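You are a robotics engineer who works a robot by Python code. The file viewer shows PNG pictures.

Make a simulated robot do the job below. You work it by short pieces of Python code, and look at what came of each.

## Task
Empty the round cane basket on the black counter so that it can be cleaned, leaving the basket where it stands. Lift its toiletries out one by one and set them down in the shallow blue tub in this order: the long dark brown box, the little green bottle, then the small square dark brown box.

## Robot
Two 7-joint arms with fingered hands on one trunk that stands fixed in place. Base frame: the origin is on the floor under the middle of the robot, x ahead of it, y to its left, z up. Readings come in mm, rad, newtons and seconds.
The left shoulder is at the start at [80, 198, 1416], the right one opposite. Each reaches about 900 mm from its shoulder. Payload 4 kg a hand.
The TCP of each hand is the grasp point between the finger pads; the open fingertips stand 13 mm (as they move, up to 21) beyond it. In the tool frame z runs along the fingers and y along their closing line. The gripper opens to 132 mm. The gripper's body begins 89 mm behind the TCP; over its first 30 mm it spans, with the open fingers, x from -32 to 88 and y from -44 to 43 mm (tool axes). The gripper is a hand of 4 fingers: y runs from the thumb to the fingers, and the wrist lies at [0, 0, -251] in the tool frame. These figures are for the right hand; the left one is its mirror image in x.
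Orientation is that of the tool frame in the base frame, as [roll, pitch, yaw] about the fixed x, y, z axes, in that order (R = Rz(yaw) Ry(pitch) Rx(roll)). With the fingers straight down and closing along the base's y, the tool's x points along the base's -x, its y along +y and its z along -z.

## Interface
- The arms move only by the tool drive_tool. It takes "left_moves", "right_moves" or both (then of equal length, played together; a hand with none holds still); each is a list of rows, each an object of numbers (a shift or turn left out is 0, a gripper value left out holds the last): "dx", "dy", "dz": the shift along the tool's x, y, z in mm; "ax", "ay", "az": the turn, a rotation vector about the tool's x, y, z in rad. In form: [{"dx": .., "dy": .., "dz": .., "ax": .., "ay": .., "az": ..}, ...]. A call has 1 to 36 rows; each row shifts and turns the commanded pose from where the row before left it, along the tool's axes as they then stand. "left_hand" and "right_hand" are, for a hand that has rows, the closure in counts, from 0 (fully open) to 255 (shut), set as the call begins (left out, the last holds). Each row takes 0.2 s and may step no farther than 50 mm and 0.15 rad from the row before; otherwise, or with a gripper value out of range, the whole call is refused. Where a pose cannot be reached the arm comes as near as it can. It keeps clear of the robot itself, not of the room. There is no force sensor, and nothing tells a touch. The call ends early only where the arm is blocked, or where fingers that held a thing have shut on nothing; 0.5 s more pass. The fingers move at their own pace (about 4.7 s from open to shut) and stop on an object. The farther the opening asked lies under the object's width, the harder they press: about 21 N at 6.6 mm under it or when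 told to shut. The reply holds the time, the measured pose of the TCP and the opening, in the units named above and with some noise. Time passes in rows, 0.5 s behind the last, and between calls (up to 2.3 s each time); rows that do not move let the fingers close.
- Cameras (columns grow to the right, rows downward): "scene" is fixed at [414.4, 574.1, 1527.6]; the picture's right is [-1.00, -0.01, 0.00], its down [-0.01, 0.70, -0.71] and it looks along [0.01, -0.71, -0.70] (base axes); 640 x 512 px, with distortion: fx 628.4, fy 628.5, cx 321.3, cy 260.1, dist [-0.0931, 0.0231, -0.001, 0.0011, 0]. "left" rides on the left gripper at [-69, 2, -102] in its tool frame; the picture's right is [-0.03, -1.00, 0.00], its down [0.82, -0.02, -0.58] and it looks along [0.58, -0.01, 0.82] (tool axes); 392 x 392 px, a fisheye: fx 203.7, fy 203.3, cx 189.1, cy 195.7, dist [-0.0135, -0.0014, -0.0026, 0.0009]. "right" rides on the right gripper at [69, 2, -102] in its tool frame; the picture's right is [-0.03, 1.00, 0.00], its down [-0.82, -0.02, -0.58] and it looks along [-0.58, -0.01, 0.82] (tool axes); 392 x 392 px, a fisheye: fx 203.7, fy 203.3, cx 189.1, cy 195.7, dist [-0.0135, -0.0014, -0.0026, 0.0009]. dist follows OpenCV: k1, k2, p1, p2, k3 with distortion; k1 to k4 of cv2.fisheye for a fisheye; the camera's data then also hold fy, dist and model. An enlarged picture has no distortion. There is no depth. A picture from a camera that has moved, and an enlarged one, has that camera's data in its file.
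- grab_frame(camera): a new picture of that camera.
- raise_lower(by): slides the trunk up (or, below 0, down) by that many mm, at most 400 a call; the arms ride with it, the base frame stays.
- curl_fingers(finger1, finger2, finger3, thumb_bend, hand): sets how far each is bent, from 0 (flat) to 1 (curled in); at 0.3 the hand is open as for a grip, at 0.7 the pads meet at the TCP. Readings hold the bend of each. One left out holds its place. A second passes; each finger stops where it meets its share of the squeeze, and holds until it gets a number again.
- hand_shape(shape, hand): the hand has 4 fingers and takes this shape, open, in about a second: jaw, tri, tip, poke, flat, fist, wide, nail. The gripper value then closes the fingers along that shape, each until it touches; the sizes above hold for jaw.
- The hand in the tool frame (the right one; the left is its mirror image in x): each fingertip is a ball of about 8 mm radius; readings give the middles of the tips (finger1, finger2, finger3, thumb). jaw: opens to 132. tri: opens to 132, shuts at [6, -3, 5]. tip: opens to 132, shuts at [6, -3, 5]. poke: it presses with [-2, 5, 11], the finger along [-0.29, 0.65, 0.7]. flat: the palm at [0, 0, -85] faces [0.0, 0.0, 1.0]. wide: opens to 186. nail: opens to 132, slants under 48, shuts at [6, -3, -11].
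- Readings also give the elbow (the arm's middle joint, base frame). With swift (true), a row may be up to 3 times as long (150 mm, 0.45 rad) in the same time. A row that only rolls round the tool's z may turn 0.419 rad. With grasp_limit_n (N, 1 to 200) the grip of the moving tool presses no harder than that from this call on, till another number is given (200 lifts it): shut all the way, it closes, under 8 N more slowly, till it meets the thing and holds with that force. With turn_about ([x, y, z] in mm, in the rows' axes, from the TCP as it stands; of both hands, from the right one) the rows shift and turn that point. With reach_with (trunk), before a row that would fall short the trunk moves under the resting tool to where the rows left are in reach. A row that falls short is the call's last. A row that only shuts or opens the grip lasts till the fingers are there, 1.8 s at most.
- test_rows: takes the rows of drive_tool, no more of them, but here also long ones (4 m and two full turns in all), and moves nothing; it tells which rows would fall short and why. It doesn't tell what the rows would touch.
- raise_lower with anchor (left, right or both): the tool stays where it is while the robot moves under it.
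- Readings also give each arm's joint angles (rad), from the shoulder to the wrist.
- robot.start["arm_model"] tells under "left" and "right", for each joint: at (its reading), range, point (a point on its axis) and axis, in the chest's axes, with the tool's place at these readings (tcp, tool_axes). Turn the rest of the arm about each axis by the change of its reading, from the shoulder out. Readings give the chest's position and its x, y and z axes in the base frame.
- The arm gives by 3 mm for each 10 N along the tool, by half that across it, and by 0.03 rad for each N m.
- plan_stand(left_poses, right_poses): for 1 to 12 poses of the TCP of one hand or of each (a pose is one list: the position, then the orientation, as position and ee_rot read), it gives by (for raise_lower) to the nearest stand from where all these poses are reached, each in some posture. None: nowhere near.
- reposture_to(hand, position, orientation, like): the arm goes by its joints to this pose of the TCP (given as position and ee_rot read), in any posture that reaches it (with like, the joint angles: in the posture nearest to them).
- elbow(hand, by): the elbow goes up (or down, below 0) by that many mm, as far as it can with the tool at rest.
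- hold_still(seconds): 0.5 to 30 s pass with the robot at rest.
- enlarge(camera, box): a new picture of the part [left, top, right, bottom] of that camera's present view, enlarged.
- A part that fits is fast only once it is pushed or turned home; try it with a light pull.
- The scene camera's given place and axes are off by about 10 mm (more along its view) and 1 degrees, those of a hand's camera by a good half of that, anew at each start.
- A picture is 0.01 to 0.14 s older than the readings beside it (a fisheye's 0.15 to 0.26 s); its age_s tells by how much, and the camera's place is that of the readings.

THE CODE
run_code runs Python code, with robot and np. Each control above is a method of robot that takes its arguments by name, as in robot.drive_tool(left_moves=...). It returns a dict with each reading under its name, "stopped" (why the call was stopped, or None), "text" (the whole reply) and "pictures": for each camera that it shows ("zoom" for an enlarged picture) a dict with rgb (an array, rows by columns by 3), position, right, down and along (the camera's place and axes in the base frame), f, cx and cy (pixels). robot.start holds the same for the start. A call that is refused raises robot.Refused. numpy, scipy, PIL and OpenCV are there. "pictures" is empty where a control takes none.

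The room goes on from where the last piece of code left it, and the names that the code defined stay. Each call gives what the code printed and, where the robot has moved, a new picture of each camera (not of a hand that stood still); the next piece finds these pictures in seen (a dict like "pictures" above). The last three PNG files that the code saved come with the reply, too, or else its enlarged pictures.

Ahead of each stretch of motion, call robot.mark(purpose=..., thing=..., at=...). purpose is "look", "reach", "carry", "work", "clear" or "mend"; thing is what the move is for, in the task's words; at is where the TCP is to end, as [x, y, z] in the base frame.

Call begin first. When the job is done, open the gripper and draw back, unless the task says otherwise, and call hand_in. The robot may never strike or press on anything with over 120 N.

Request:
begin()

```text
The code runs in /workdir/runs/start0.
clock: 0.0
left_position: [620.2, 138.8, 1134.5]
left_ee_rot: [-3.142, -0.003, 3.14]
left_width: 131.8
left_shape: jaw
left_bend: [0.3, 0.3, 0.3, 0.3]
left_fingertips: [[-18.1, 74.6, 5.0], [17.6, 73.9, 4.5], [18.0, -73.4, 5.1], [-18.5, -73.2, 5.0]]
left_joint angles: [-0.11, 0.48, 1.164, 0.281, 2.164, 2.492, -2.438]
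left_elbow: [321.3, 170.4, 1317.6]
right_position: [331.7, -203.7, 1065.9]
right_ee_rot: [3.141, 0.0, -3.141]
right_width: 131.8
right_shape: jaw
right_bend: [0.3, 0.3, 0.3, 0.3]
right_fingertips: [[17.6, 73.4, 5.9], [-17.9, 73.5, 4.5], [-18.1, -74.6, 5.7], [18.2, -73.8, 5.3]]
right_joint angles: [0.023, -1.08, 1.574, 1.567, 1.847, 2.861, 0.253]
right_elbow: [43.2, -196.0, 1206.1]
trunk travel left (down, up): [-825.0, 15.0]
chest position: [4.0, -0.4, 1415.8]
chest axes: [[1.0, 0.0, -0.002], [0.0, 1.0, 0.0002], [0.002, -0.0002, 1.0]]
at 0 s; pictures: scene, right, left
```

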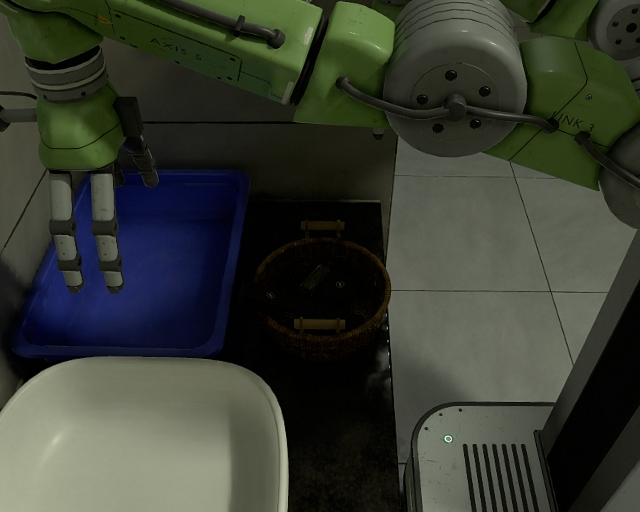

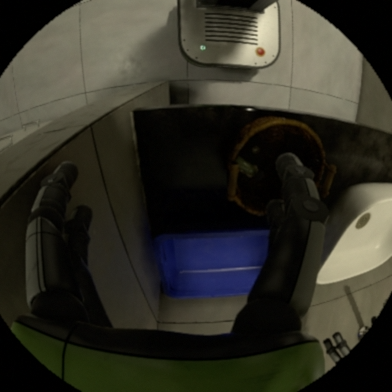

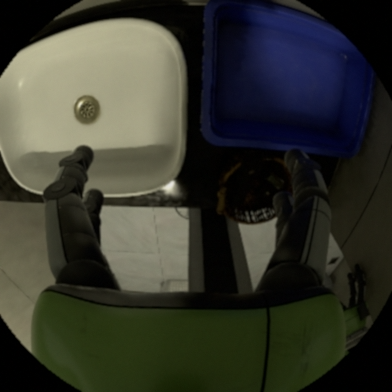

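```python
from PIL import Image
import cv2, json
st=robot.start
print(st.keys())
for k,p in st['pictures'].items():
    print(k,{a:(b if a!='rgb' else b.shape) for a,b in p.items()})
print(st['arm_model'])
def bright(im,g=0.5,gain=1.0):
    return (np.clip(im/255.*gain,0,1)**g*255).astype(np.uint8)
def save(im,name,g=0.5,gain=1.0,sc=1):
    im=bright(im,g,gain)
    if sc!=1: im=cv2.resize(im,None,fx=sc,fy=sc,interpolation=cv2.INTER_CUBIC)
    Image.fromarray(im).save(name)
z=robot.enlarge(camera='scene',box=[240,210,400,370])
zs=z['pictures']['zoom']; print({a:(b if a!='rgb' else b.shape) for a,b in zs.items()})
save(zs['rgb'],'a.png',0.5,1.5)
z=robot.enlarge(camera='right',box=[215,105,345,235])
zr=z['pictures']['zoom']; print({a:(b if a!='rgb' else b.shape) for a,b in zr.items()})
save(zr['rgb'],'b.png',0.5,1.5)
z=robot.enlarge(camera='left',box=[205,135,305,235])
zl=z['pictures']['zoom']; print({a:(b if a!='rgb' else b.shape) for a,b in zl.items()})
save(zl['rgb'],'c.png',0.5,1.5)
```

```text
dict_keys(['stopped', 'text', 'clock', 'left_position', 'left_ee_rot', 'left_width', 'left_shape', 'left_bend', 'left_fingertips', 'left_joint angles', 'left_elbow', 'right_position', 'right_ee_rot', 'right_width', 'right_shape', 'right_bend', 'right_fingertips', 'right_joint angles', 'right_elbow', 'trunk travel left (down, up)', 'chest position', 'chest axes', 'pictures', 'arm_model'])
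scene {'position': array([ 414.4,  574.1, 1527.6]), 'right': array([-0.9999, -0.0101,  0.    ]), 'down': array([-0.0071,  0.7036, -0.7106]), 'along': array([ 0.0072, -0.7106, -0.7036]), 'f': 628.4, 'cx': 321.3, 'cy': 260.1, 'fy': 628.5, 'dist': array([-0.0931,  0.0231, -0.001 ,  0.0011,  0.    ]), 'model': 'radial', 'age_s': 0.029, 'rgb': (512, 640, 3)}
right {'position': array([ 263.9, -201.7, 1167.7]), 'right': array([ 2.540e-02,  9.997e-01, -7.000e-04]), 'down': array([ 0.8168, -0.0204,  0.5765]), 'along': array([ 0.5764, -0.0152, -0.8171]), 'f': 203.7, 'cx': 189.1, 'cy': 195.7, 'fy': 203.3, 'dist': array([-0.0135, -0.0014, -0.0026,  0.0009]), 'model': 'fisheye', 'age_s': 0.172, 'rgb': (392, 392, 3)}
left {'position': array([ 688.8,  139.1, 1236.2]), 'right': array([ 2.530e-02, -9.997e-01, -6.000e-04]), 'down': array([-0.8158, -0.0211,  0.578 ]), 'along': array([-0.5778, -0.0142, -0.8161]), 'f': 203.7, 'cx': 189.1, 'cy': 195.7, 'fy': 203.3, 'dist': array([-0.0135, -0.0014, -0.0026,  0.0009]), 'model': 'fisheye', 'age_s': 0.18, 'rgb': (392, 392, 3)}
{'left': {'at': [-0.10961, 0.48031, 1.16379, 0.2817, 2.16351, 2.49163, -2.4391], 'range': [[-1.8675, 1.8675], [-1.15192, 2.16421], [-0.45379, 1.65806], [0.03491, 2.56563], [-2.86234, 2.86234], [-2.86234, 2.86234], [-3.00197, 3.00197]], 'point': [[77.0, 197.8, 100.3], [77.2, 197.8, 0.3], [154.6, 189.3, -148.5], [318.4, 171.3, -100.0], [421.8, 159.9, -99.6], [615.1, 138.6, -27.1], [615.3, 138.6, -97.1]], 'axis': [[-0.002, 0.0002, 1.0], [-0.1094, -0.994, 0.0], [-0.1094, -0.994, 0.0], [-0.1094, -0.994, 0.0], [-0.9313, 0.1025, -0.3496], [-0.6625, 0.5596, 0.498], [-0.003, 0.0002, 1.0]], 'slides': [False, False, False, False, False, False, False], 'tcp': [615.8, 138.6, -278.4], 'tool_axes': [[-1.0, -0.0001, -0.003], [-0.0001, 1.0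, -0.0002], [0.003, -0.0002, -1.0]]}, 'right': {'at': [0.02286, -1.08106, 1.57481, 1.56765, 1.84726, 2.8599, 0.2536], 'range': [[-1.8675, 1.8675], [-1.15192, 2.16421], [-0.45379, 1.65806], [0.03491, 2.56563], [-2.86234, 2.86234], [-2.86234, 2.86234], [-3.00197, 3.00197]], 'point': [[77.0, -197.2, 100.4], [77.2, -197.3, 0.3], [-70.8, -193.9, -79.0], [40.7, -196.5, -209.5], [143.8, -198.8, -195.1], [326.5, -203.0, -97.0], [326.8, -203.0, -167.0]], 'axis': [[0.002, -0.0002, -1.0], [-0.0228, -0.9997, 0.0001], [-0.0228, -0.9997, 0.0001], [-0.0228, -0.9997, 0.0001], [0.8809, -0.02, 0.4729], [0.8398, 0.2171, -0.4975], [0.0032, -0.0001, -1.0]], 'slides': [False, False, False, False, False, False, False], 'tcp': [327.3, -203.0, -348.3], 'tool_axes': [[-1.0, 0.0, -0.0032], [0.0, 1.0, -0.0001], [0.0032, -0.0001, -1.0]]}}
{'position': array([ 414.4,  574.1, 1527.6]), 'right': array([-0.9999, -0.0101,  0.    ]), 'down': array([-0.0071,  0.7036, -0.7106]), 'along': array([ 0.0072, -0.7106, -0.7036]), 'f': 2002.5, 'cx': 324.2, 'cy': 159.8, 'age_s': 0.029, 'rgb': (512, 640, 3)}
{'position': array([ 263.9, -201.7, 1167.7]), 'right': array([ 2.540e-02,  9.997e-01, -7.000e-04]), 'down': array([ 0.8168, -0.0204,  0.5765]), 'along': array([ 0.5764, -0.0152, -0.8171]), 'f': 410.9, 'cx': -53.0, 'cy': 274.0, 'age_s': 0.172, 'rgb': (392, 392, 3)}
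{'position': array([ 688.8,  139.1, 1236.2]), 'right': array([ 2.530e-02, -9.997e-01, -6.000e-04]), 'down': array([-0.8158, -0.0211,  0.578 ]), 'along': array([-0.5778, -0.0142, -0.8161]), 'f': 664.7, 'cx': -52.2, 'cy': 238.5, 'age_s': 0.18, 'rgb': (392, 392, 3)}
at 0 s; pictures: a.png, b.png, c.png
```

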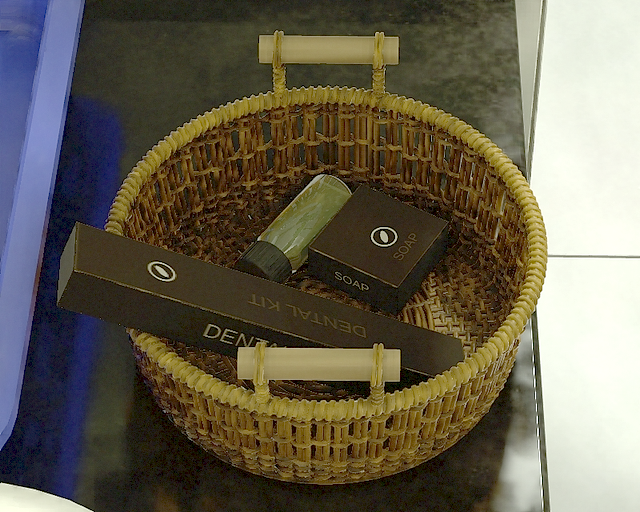

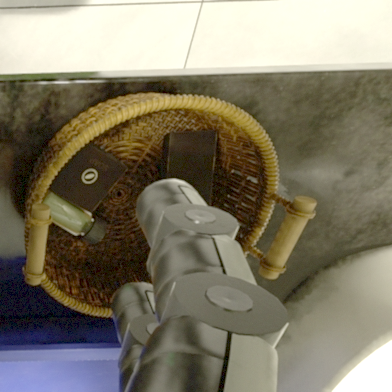

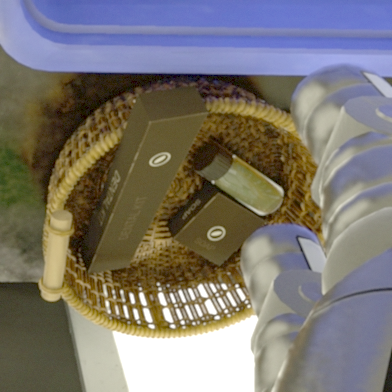

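```python
P0=st['pictures']
save(P0['scene']['rgb'],'a.png',0.55,1.3,2)
save(P0['right']['rgb'],'b.png',0.55,1.3,3)
save(P0['left']['rgb'],'c.png',0.55,1.3,3)
```

```text
at 0 s; pictures: a.png, b.png, c.png
```

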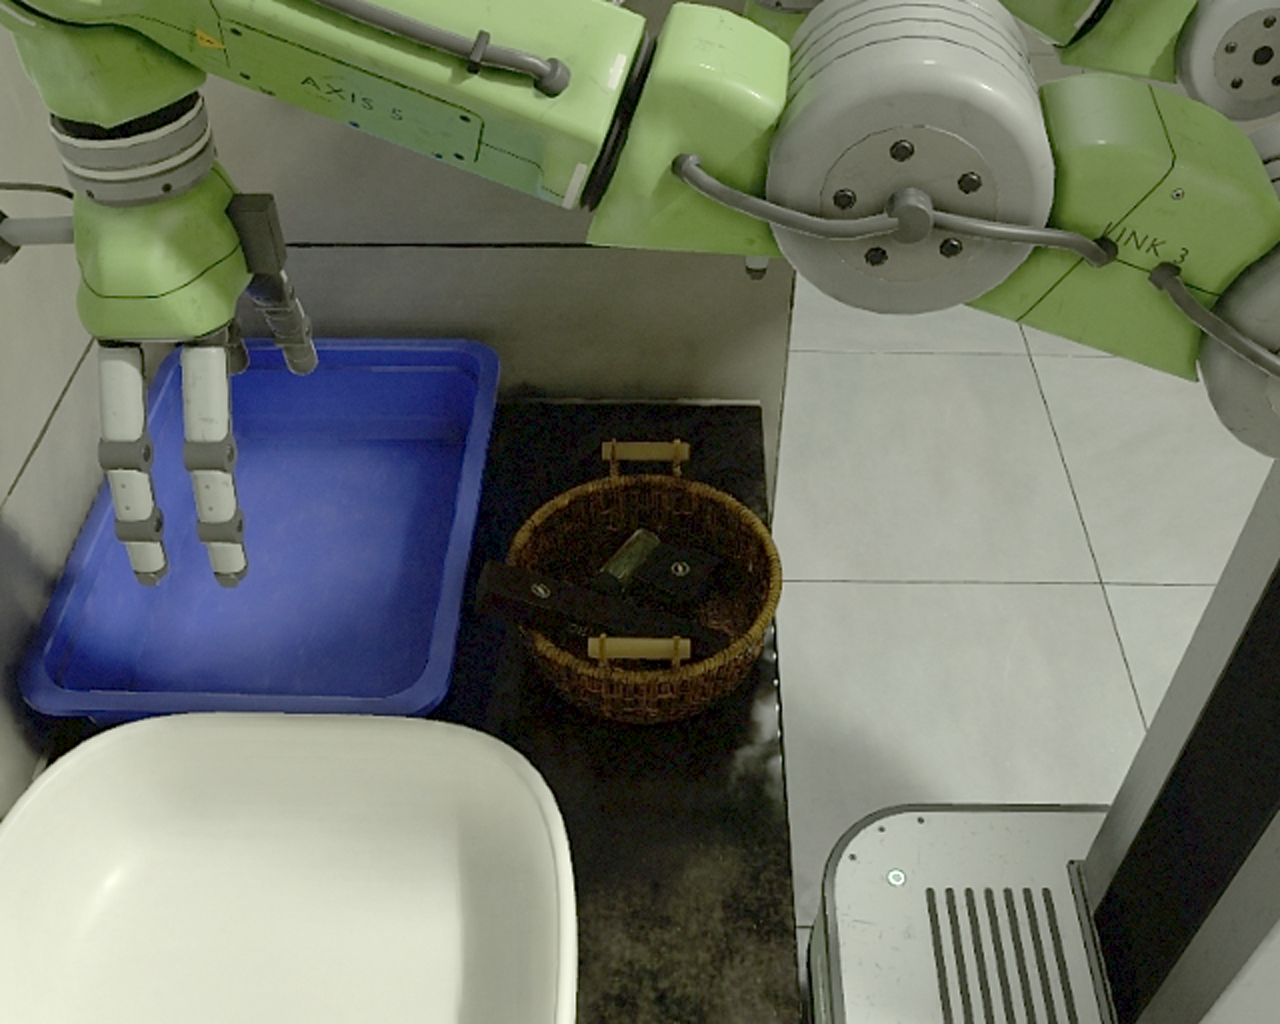

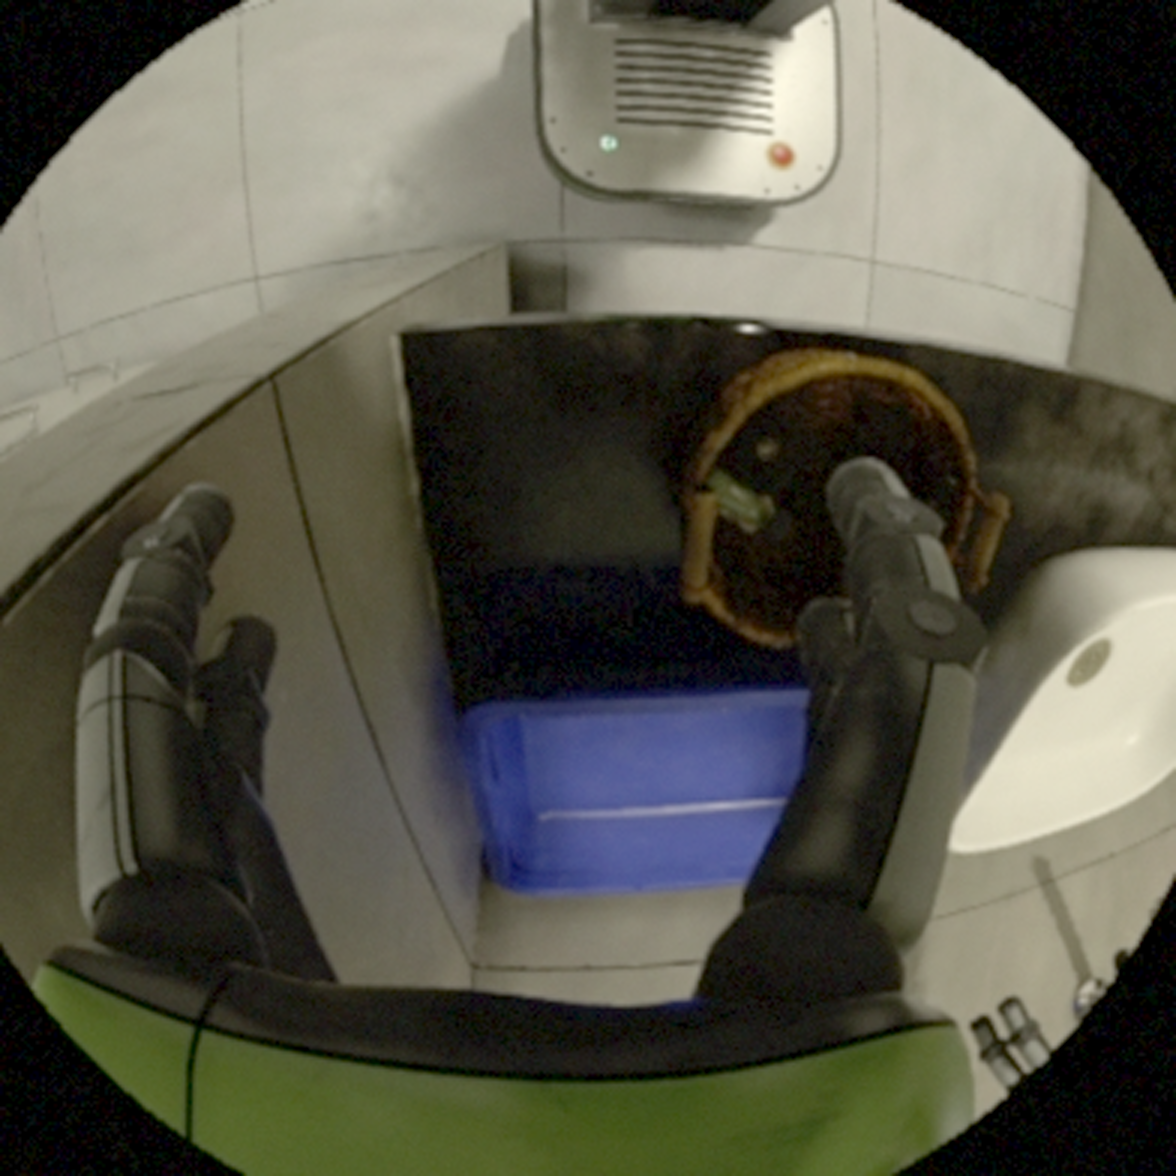

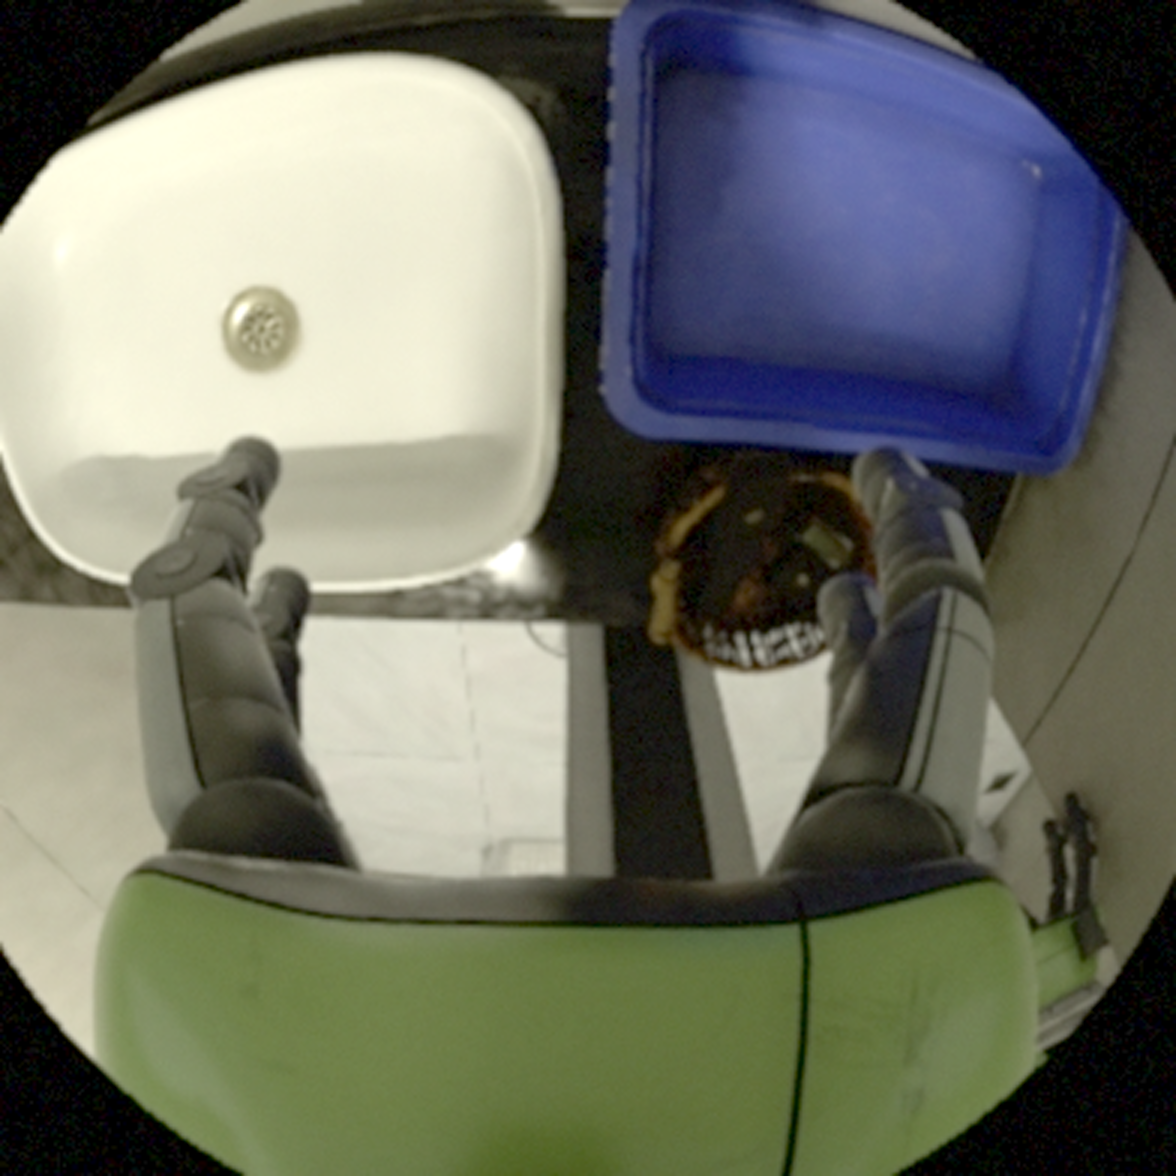

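```python
zl2=robot.enlarge(camera='left',box=[218,152,288,222])['pictures']['zoom']
zr2=robot.enlarge(camera='right',box=[225,125,305,205])['pictures']['zoom']
save(zs['rgb'],'a.png',0.55,1.3,2)
save(zr2['rgb'],'b.png',0.55,1.3,3)
save(zl2['rgb'],'c.png',0.55,1.3,3)
```

```text
at 0 s; pictures: a.png, b.png, c.png
```

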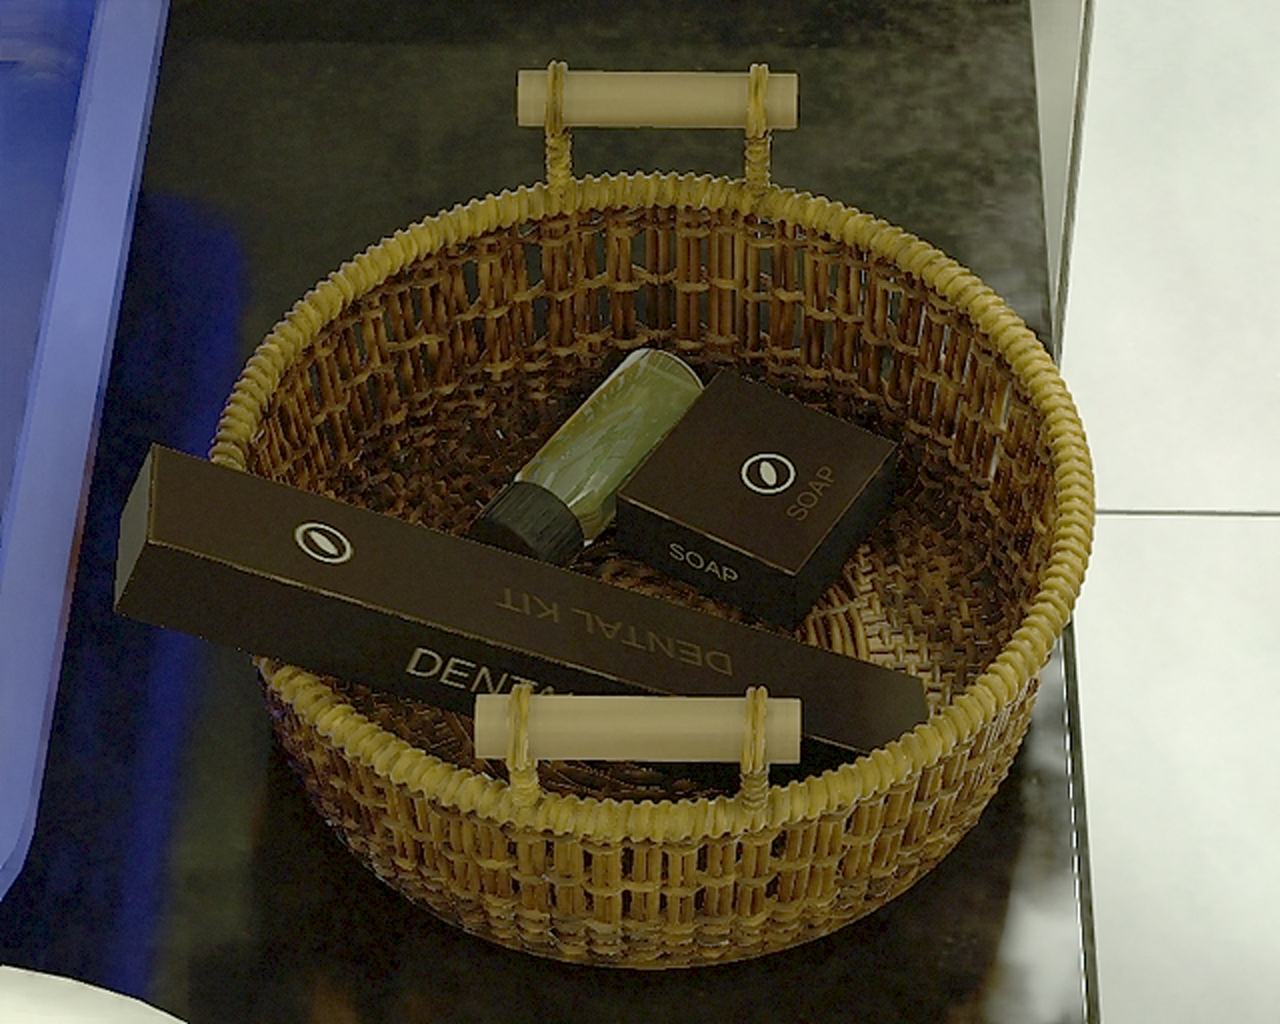

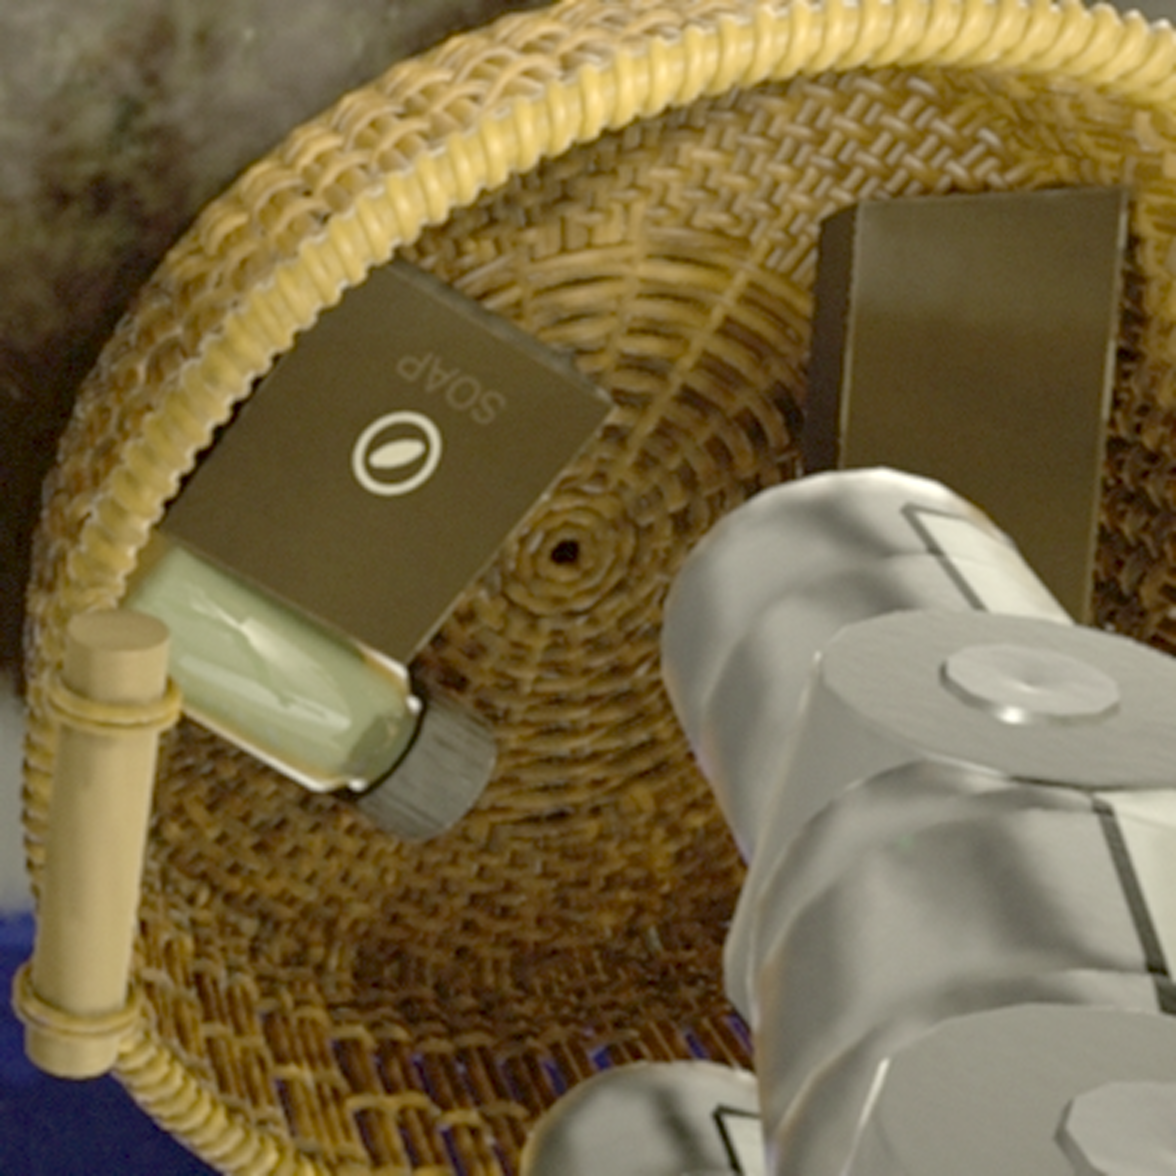

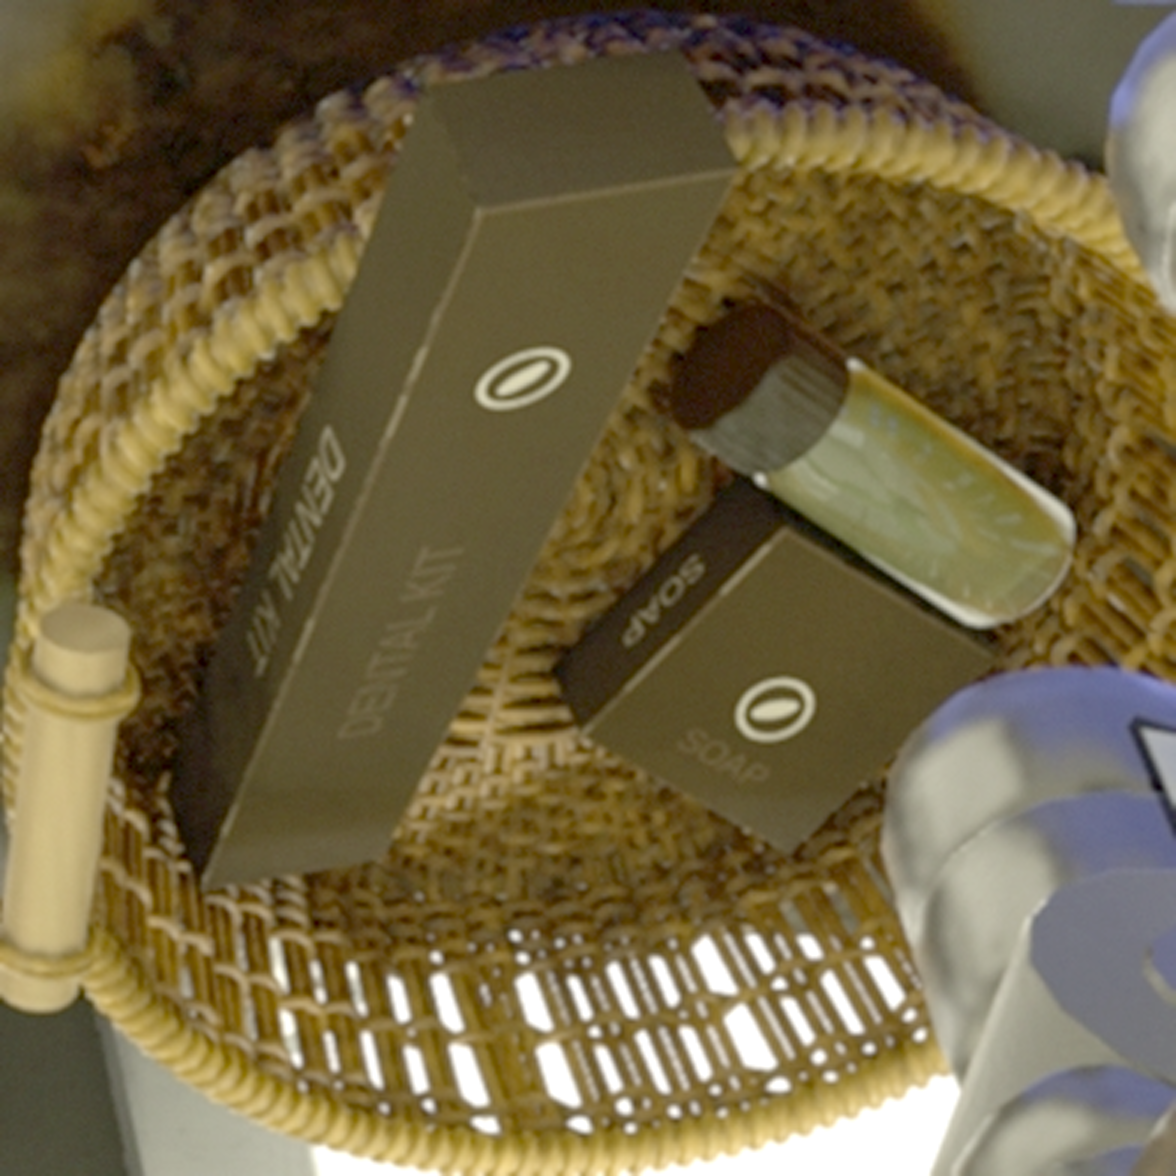

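```python
from scipy.spatial.transform import Rotation as Rot
from scipy.optimize import least_squares
np.set_printoptions(precision=3,suppress=True,linewidth=160)
def camR(c): return np.array([c['right'],c['down'],c['along']],float).T
def K(c): return np.array([[c['f'],0,c['cx']],[0,c.get('fy',c['f']),c['cy']],[0,0,1]],float)
def rayc(c,uv):
    p=np.array([[uv]],float)
    m=c.get('model')
    if m=='fisheye': q=cv2.fisheye.undistortPoints(p,K(c),np.array(c['dist'],float))[0,0]
    elif m=='radial': q=cv2.undistortPoints(p,K(c),np.array(c['dist'],float))[0,0]
    else: q=np.array([(uv[0]-c['cx'])/c['f'],(uv[1]-c['cy'])/c.get('fy',c['f'])])
    d=np.array([q[0],q[1],1.]); return d/np.linalg.norm(d)
def ray(c,uv): 
    d=camR(c)@rayc(c,uv); return np.array(c['position'],float),d/np.linalg.norm(d)
def proj(c,X):
    X=np.atleast_2d(np.array(X,float)); Y=(X-c['position'])@camR(c)
    m=c.get('model')
    if m=='fisheye': return cv2.fisheye.projectPoints(Y[None],np.zeros(3),np.zeros(3),K(c),np.array(c['dist'],float))[0].reshape(-1,2)
    if m=='radial': return cv2.projectPoints(Y,np.zeros(3),np.zeros(3),K(c),np.array(c['dist'],float))[0].reshape(-1,2)
    return Y[:,:2]/Y[:,2:]*[c['f'],c.get('fy',c['f'])]+[c['cx'],c['cy']]
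def us(uv,sc): return (np.array(uv,float)+0.5)/sc-0.5
def tri(obs):
    A=np.zeros((3,3));b=np.zeros(3);rs=[]
    for c,uv in obs:
        o,d=ray(c,uv);M=np.eye(3)-np.outer(d,d);A+=M;b+=M@o;rs.append((o,M))
    X=np.linalg.solve(A,b)
    return X,np.array([np.linalg.norm(M@(X-o)) for o,M in rs])
def onz(c,uv,z):
    o,d=ray(c,uv); return o+d*(z-o[2])/d[2]
S=lambda u,v:(zs,us((u,v),2)); Rr=lambda u,v:(zr2,us((u,v),3)); L=lambda u,v:(zl2,us((u,v),3))
S0=lambda u,v:(P0['scene'],us((u,v),2)); R0=lambda u,v:(P0['right'],us((u,v),3)); L0=lambda u,v:(P0['left'],us((u,v),3))
pts={'soaplogo':[S(768,473),Rr(396,453),L(775,709)],
'sA':[S(617,494),Rr(405,666),L(787,528)],
'sB':[S(794,574),Rr(616,405),L(582,735)],
'sC':[S(896,445),L(787,853)],
'sD':[S(725,367),Rr(160,528),L(998,657)],
'E1':[S(149,541),L(478,212)],'E2':[S(156,445),L(737,170)],
'E3':[L(203,888),Rr(1124,188)],'E4':[S(921,679),L(380,860),Rr(858,203)],
'E1b':[S(114,609),L(428,88)],'E2b':[S(121,517),L(680,50)],'Elogo':[S(324,542),L(522,379)],
'hR_near':[S(798,101),Rr(117,633)],'hL_far':[S(476,727),L(82,628)],
'led':[S0(896,877),R0(608,143)],'ccorner':[S0(760,404),R0(400,333)],
}
for k,o in pts.items(): print(k,*tri(o))
```

```text
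soaplogo [399.938 -79.025 822.716] [8.904 4.959 7.618]
sA [436.087 -71.508 823.232] [8.894 4.819 7.858]
sB [393.772 -46.986 822.437] [8.552 4.494 7.317]
sC [364.032 -92.282 816.191] [7.323 7.323]
sD [ 410.833 -114.091  823.003] [9.588 5.149 8.125]
E1 [528.422  19.36  904.155] [7.322 7.322]
E2 [531.    -15.145 896.059] [7.728 7.728]
E3 [366.516  18.831 822.691] [1.803 1.803]
E4 [364.909 -17.499 820.221] [8.243 6.696 4.749]
E1b [537.196  23.351 887.306] [7.42 7.42]
E2b [539.744 -10.755 878.543] [7.301 7.301]
Elogo [494.204   0.966 883.296] [7.546 7.546]
hR_near [ 390.733 -136.985  900.205] [5.028 5.028]
hL_far [458.64   58.289 892.129] [6.827 6.827]
led [ 144.869 -143.114  254.834] [8.404 8.404]
ccorner [ 322.99  -301.231  811.741] [4.861 4.861]
at 0 s; pictures: none, as the robot has not moved
```

```python
def pose(r,h): return np.array(r[h+'_position'],float),Rot.from_euler('xyz',r[h+'_ee_rot']).as_matrix()
def tipsW(r,h):
    p,R=pose(r,h); return p+np.array(r[h+'_fingertips'])@R.T
def show(c,name,sc=2,balls=[],lines=[],g=0.55,gain=1.3,rad=8):
    im=cv2.resize(bright(c['rgb'],g,gain),None,fx=sc,fy=sc,interpolation=cv2.INTER_CUBIC)
    tp=lambda X:np.round((proj(c,X)+0.5)*sc-0.5).astype(np.int32)
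    for X in balls:
        X=np.array(X,float);d=X-c['position'];d/=np.linalg.norm(d);a=np.cross(d,[0.3,0.5,0.1]);a/=np.linalg.norm(a);b=np.cross(d,a)
        t=np.linspace(0,2*np.pi,40)[:,None]
        cv2.polylines(im,[tp(X+rad*(np.cos(t)*a+np.sin(t)*b))],True,(255,0,0),1,cv2.LINE_AA)
    for l in lines:
        l=np.array(l,float);l=np.concatenate([np.linspace(l[i],l[i+1],10) for i in range(len(l)-1)])
        cv2.polylines(im,[tp(l)],False,(0,255,255),1,cv2.LINE_AA)
    Image.fromarray(im).save(name)
def Z(cam,box): return robot.enlarge(camera=cam,box=[int(b) for b in box])['pictures']['zoom']
zs_f=Z('scene',[20,150,210,302]); show(zs_f,'a.png',2,tipsW(st,'left'),g=0.8,gain=1)
zl_f=Z('left',[55,70,325,340]); show(zl_f,'b.png',3,tipsW(st,'left'),g=0.7,gain=1)
zr_f=Z('right',[45,70,315,340]); show(zr_f,'c.png',3,tipsW(st,'right'),g=0.7,gain=1)
```

```text
at 0 s; pictures: a.png, b.png, c.png
```

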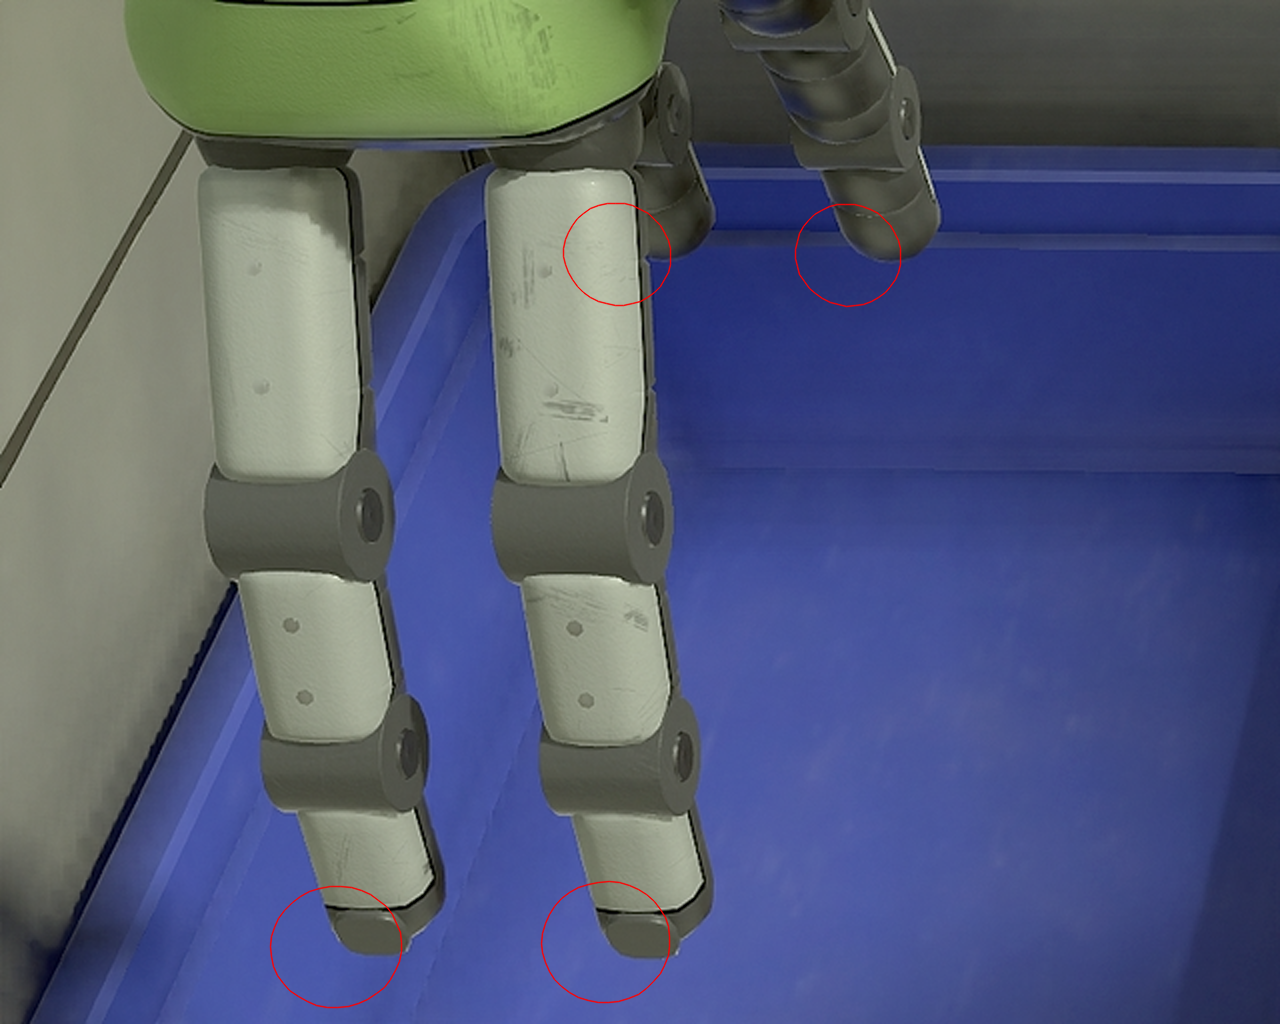

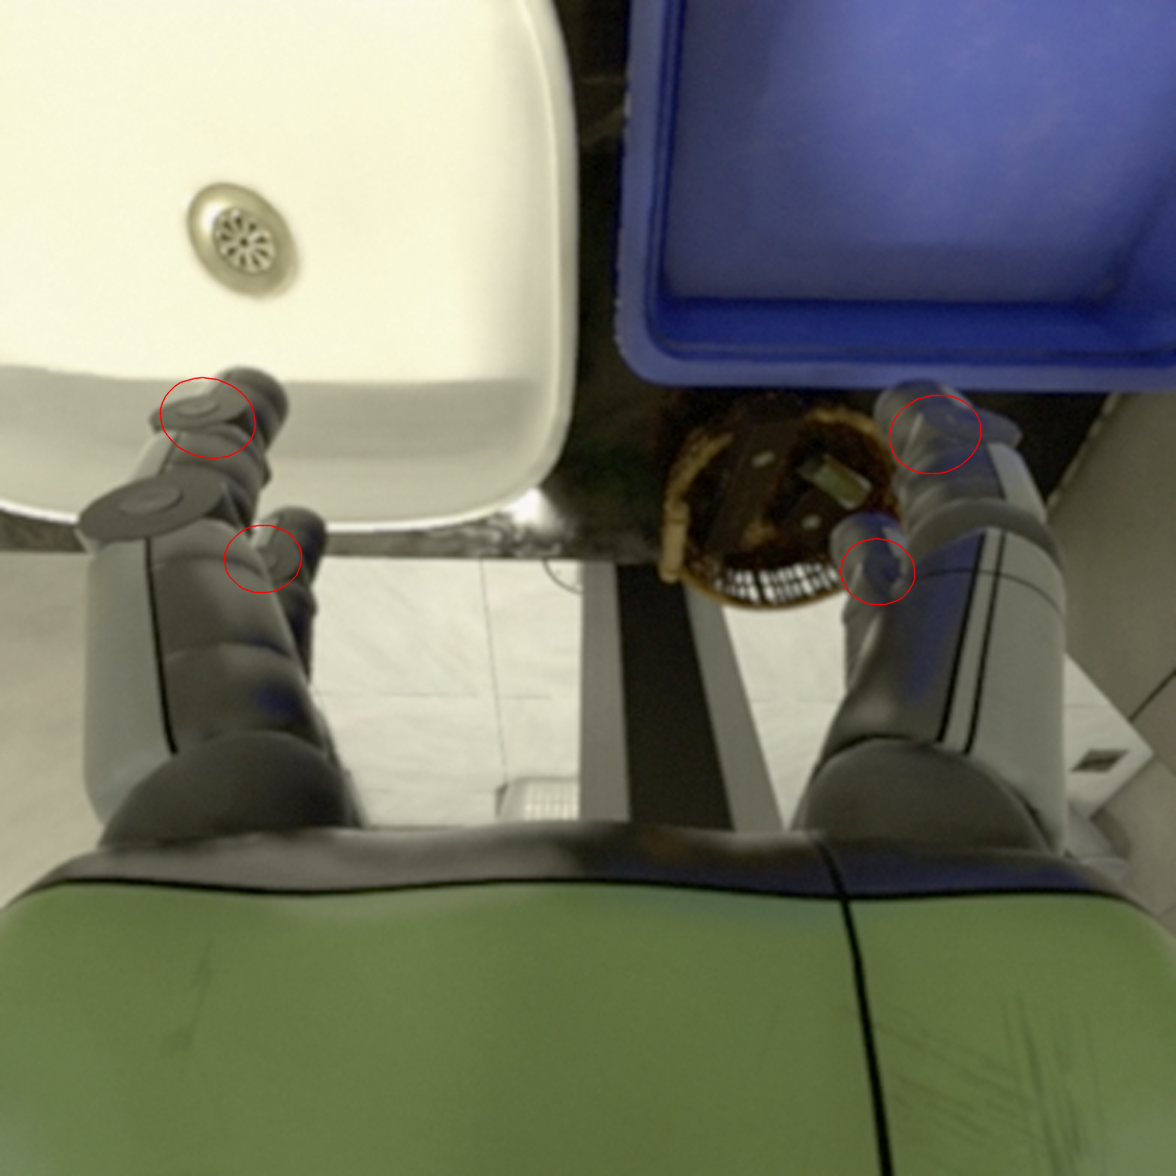

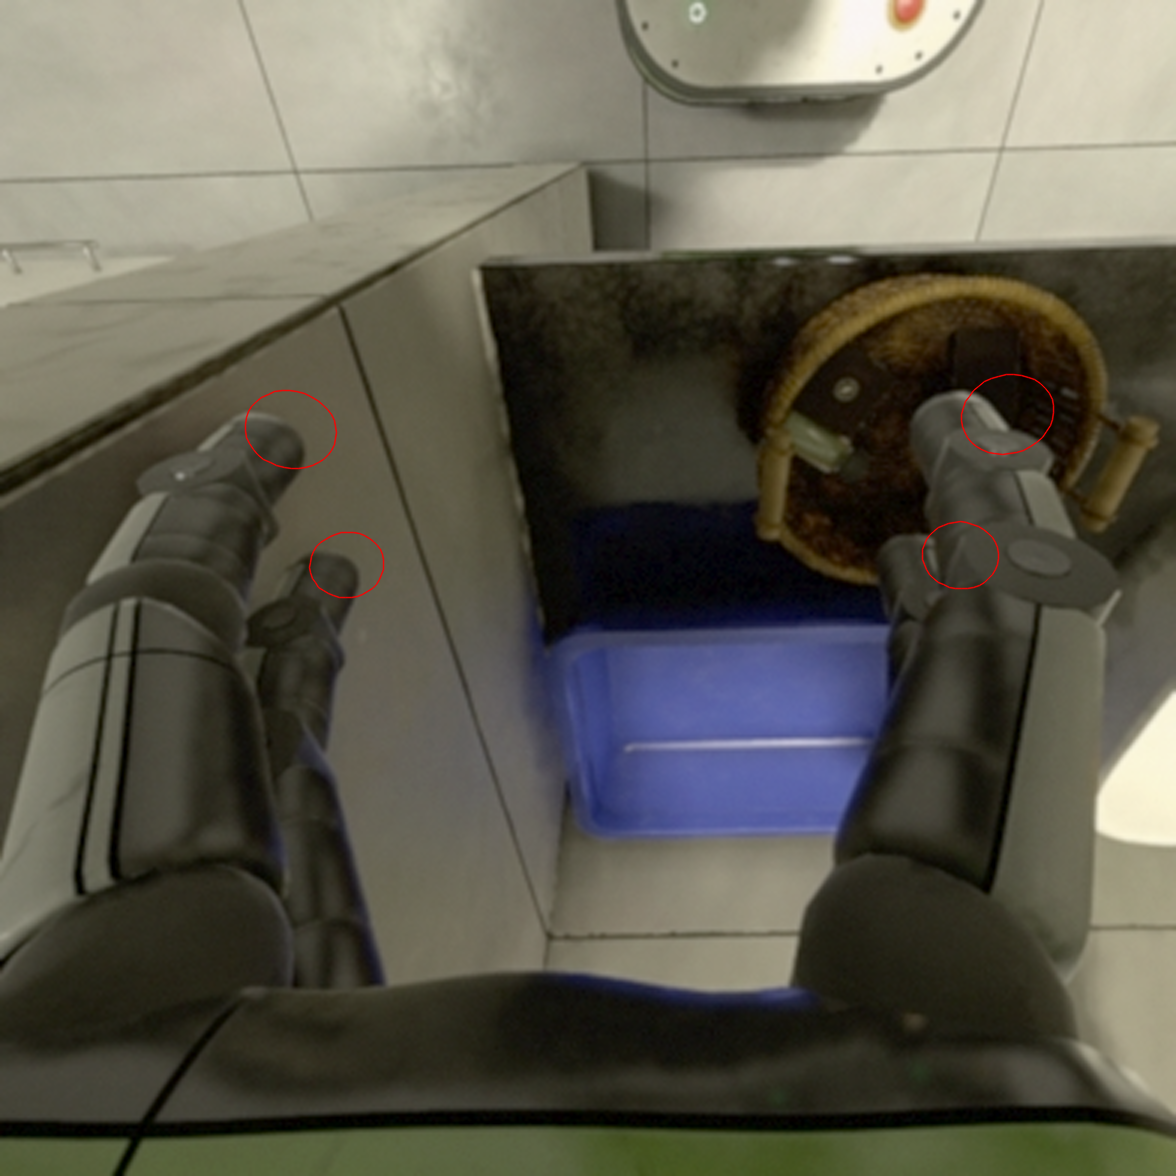

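```python
for c in (zs,zs_f,P0['scene']): c['name']='scene'
for c in (zl,zl2,zl_f,P0['left']): c['name']='left'
for c in (zr,zr2,zr_f,P0['right']): c['name']='right'
def Z(cam,box):
    c=robot.enlarge(camera=cam,box=[int(b) for b in box])['pictures']['zoom']; c['name']=cam; return c
CAL={'scene':np.zeros(6),'left':np.zeros(6),'right':np.zeros(6)}
def fix(c,cal=None):
    e=(cal or CAL)[c['name']]; R=camR(c); u,_,vt=np.linalg.svd(R); R=u@vt
    R2=R@Rot.from_rotvec(e[3:]).as_matrix()
    d=dict(c); d['position']=np.array(c['position'])+R@e[:3]; d['right'],d['down'],d['along']=R2.T; return d
def T(obs,cal=None): return tri([(fix(c,cal),uv) for c,uv in obs])
known=[]
tl=tipsW(st,'left');tr=tipsW(st,'right')
for X,uv in zip(tl,[(381,892),(651,895),(889,211),(664,210)]): known.append((zs_f,us(uv,2),X,1.2))
for X,uv in zip(tl,[(243,407),(289,540),(868,545),(919,419)]): known.append((zl_f,us(uv,3),X,1.2))
for X,uv in zip(tr,[(956,432),(916,567),(323,584),(260,450)]): known.append((zr_f,us(uv,3),X,1.2))
pts['led']=[S0(896,877),(zr_f,us((697,12),3))]
pts['ccorner']=[S0(760,405),(zr_f,us((481,267),3))]
sig={'led':2,'ccorner':2,'hR_near':1,'hL_far':1}
extra=[]
def BA():
    def res(x):
        cal={'scene':x[:6],'left':x[6:12],'right':x[12:]}
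        r=[x[:3]/[7,7,12],x[3:6]/0.012,x[6:9]/[4,4,7],x[9:12]/0.007,x[12:15]/[4,4,7],x[15:]/0.007]
        for c,uv,X,s in known:
            o,d=ray(fix(c,cal),uv); r.append(np.cross(X-o,d)/s)
        for k,ob in pts.items():
            X,_=T(ob,cal)
            for c,uv in ob:
                o,d=ray(fix(c,cal),uv); r.append(np.cross(X-o,d)/sig.get(k,0.6))
        for f in extra: r.append(np.atleast_1d(f(cal)))
        return np.concatenate(r)
    s=least_squares(res,np.concatenate([CAL['scene'],CAL['left'],CAL['right']]),x_scale=[1,1,1,.001,.001,.001]*3,loss='soft_l1',f_scale=2)
    CAL.update(scene=s.x[:6],left=s.x[6:12],right=s.x[12:]); print(CAL,s.cost)
BA()
W={}
for k,o in pts.items(): W[k],e=T(o); print(k,W[k],e)
for c,uv,X,s in known:
    o,d=ray(fix(c),uv); print(c['name'],np.linalg.norm(np.cross(X-o,d)).round(2),end='; ')
n=np.linalg.norm
print()
print('soap',[n(W[a]-W[b]).round(1) for a,b in [('sA','sB'),('sB','sC'),('sC','sD'),('sD','sA')]])
print('long',[n(W[a]-W[b]).round(1) for a,b in [('E1','E2'),('E3','E4'),('E1','E3'),('E2','E4'),('E1','E1b'),('E2','E2b')]])
zs_t=Z('scene',[0,155,270,371]); show(zs_t,'a.png',2)
zl_t=Z('left',[190,0,380,190]); show(zl_t,'b.png',3)
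zr_t=Z('right',[140,180,290,330]); show(zr_t,'c.png',3)
```

```text
{'scene': array([ 1.564,  1.128, -4.842, -0.008, -0.01 , -0.006]), 'left': array([-1.005,  4.536, -7.595, -0.002, -0.005,  0.005]), 'right': array([ 7.89 , -3.304, -3.168,  0.002,  0.002,  0.006])} 9.537135353352689
soaplogo [399.839 -71.506 824.876] [0.085 0.068 0.107]
sA [436.039 -64.105 824.877] [0.207 0.125 0.193]
sB [393.55  -39.498 824.729] [0.31  0.239 0.107]
sC [369.044 -81.063 825.351] [0.229 0.229]
sD [ 410.876 -106.563  824.925] [0.39  0.247 0.405]
E1 [530.325  25.472 906.422] [0.099 0.099]
E2 [533.232  -8.549 899.139] [0.154 0.154]
E3 [361.85   23.125 829.323] [0.191 0.191]
E4 [364.585 -10.002 822.957] [0.312 0.564 0.403]
E1b [539.003  29.121 888.687] [0.201 0.201]
E2b [541.854  -4.574 880.755] [0.289 0.289]
Elogo [496.431   7.964 886.999] [0.223 0.223]
hR_near [ 394.392 -127.731  894.081] [0.3 0.3]
hL_far [460.491  65.198 895.809] [0.166 0.166]
led [ 146.527 -130.098  252.679] [0.44 0.44]
ccorner [ 326.651 -296.935  798.936] [1.127 1.127]
scene 0.44; scene 0.75; scene 0.4; scene 0.12; left 0.67; left 0.26; left 0.95; left 0.61; right 0.15; right 0.6; right 1.09; right 0.46; 
soap [np.float64(49.1), np.float64(48.3), np.float64(49.0), np.float64(49.4)]
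long [np.float64(34.9), np.float64(33.8), np.float64(185.3), np.float64(185.1), np.float64(20.1), np.float64(20.7)]
at 0 s; pictures: a.png, b.png, c.png
```

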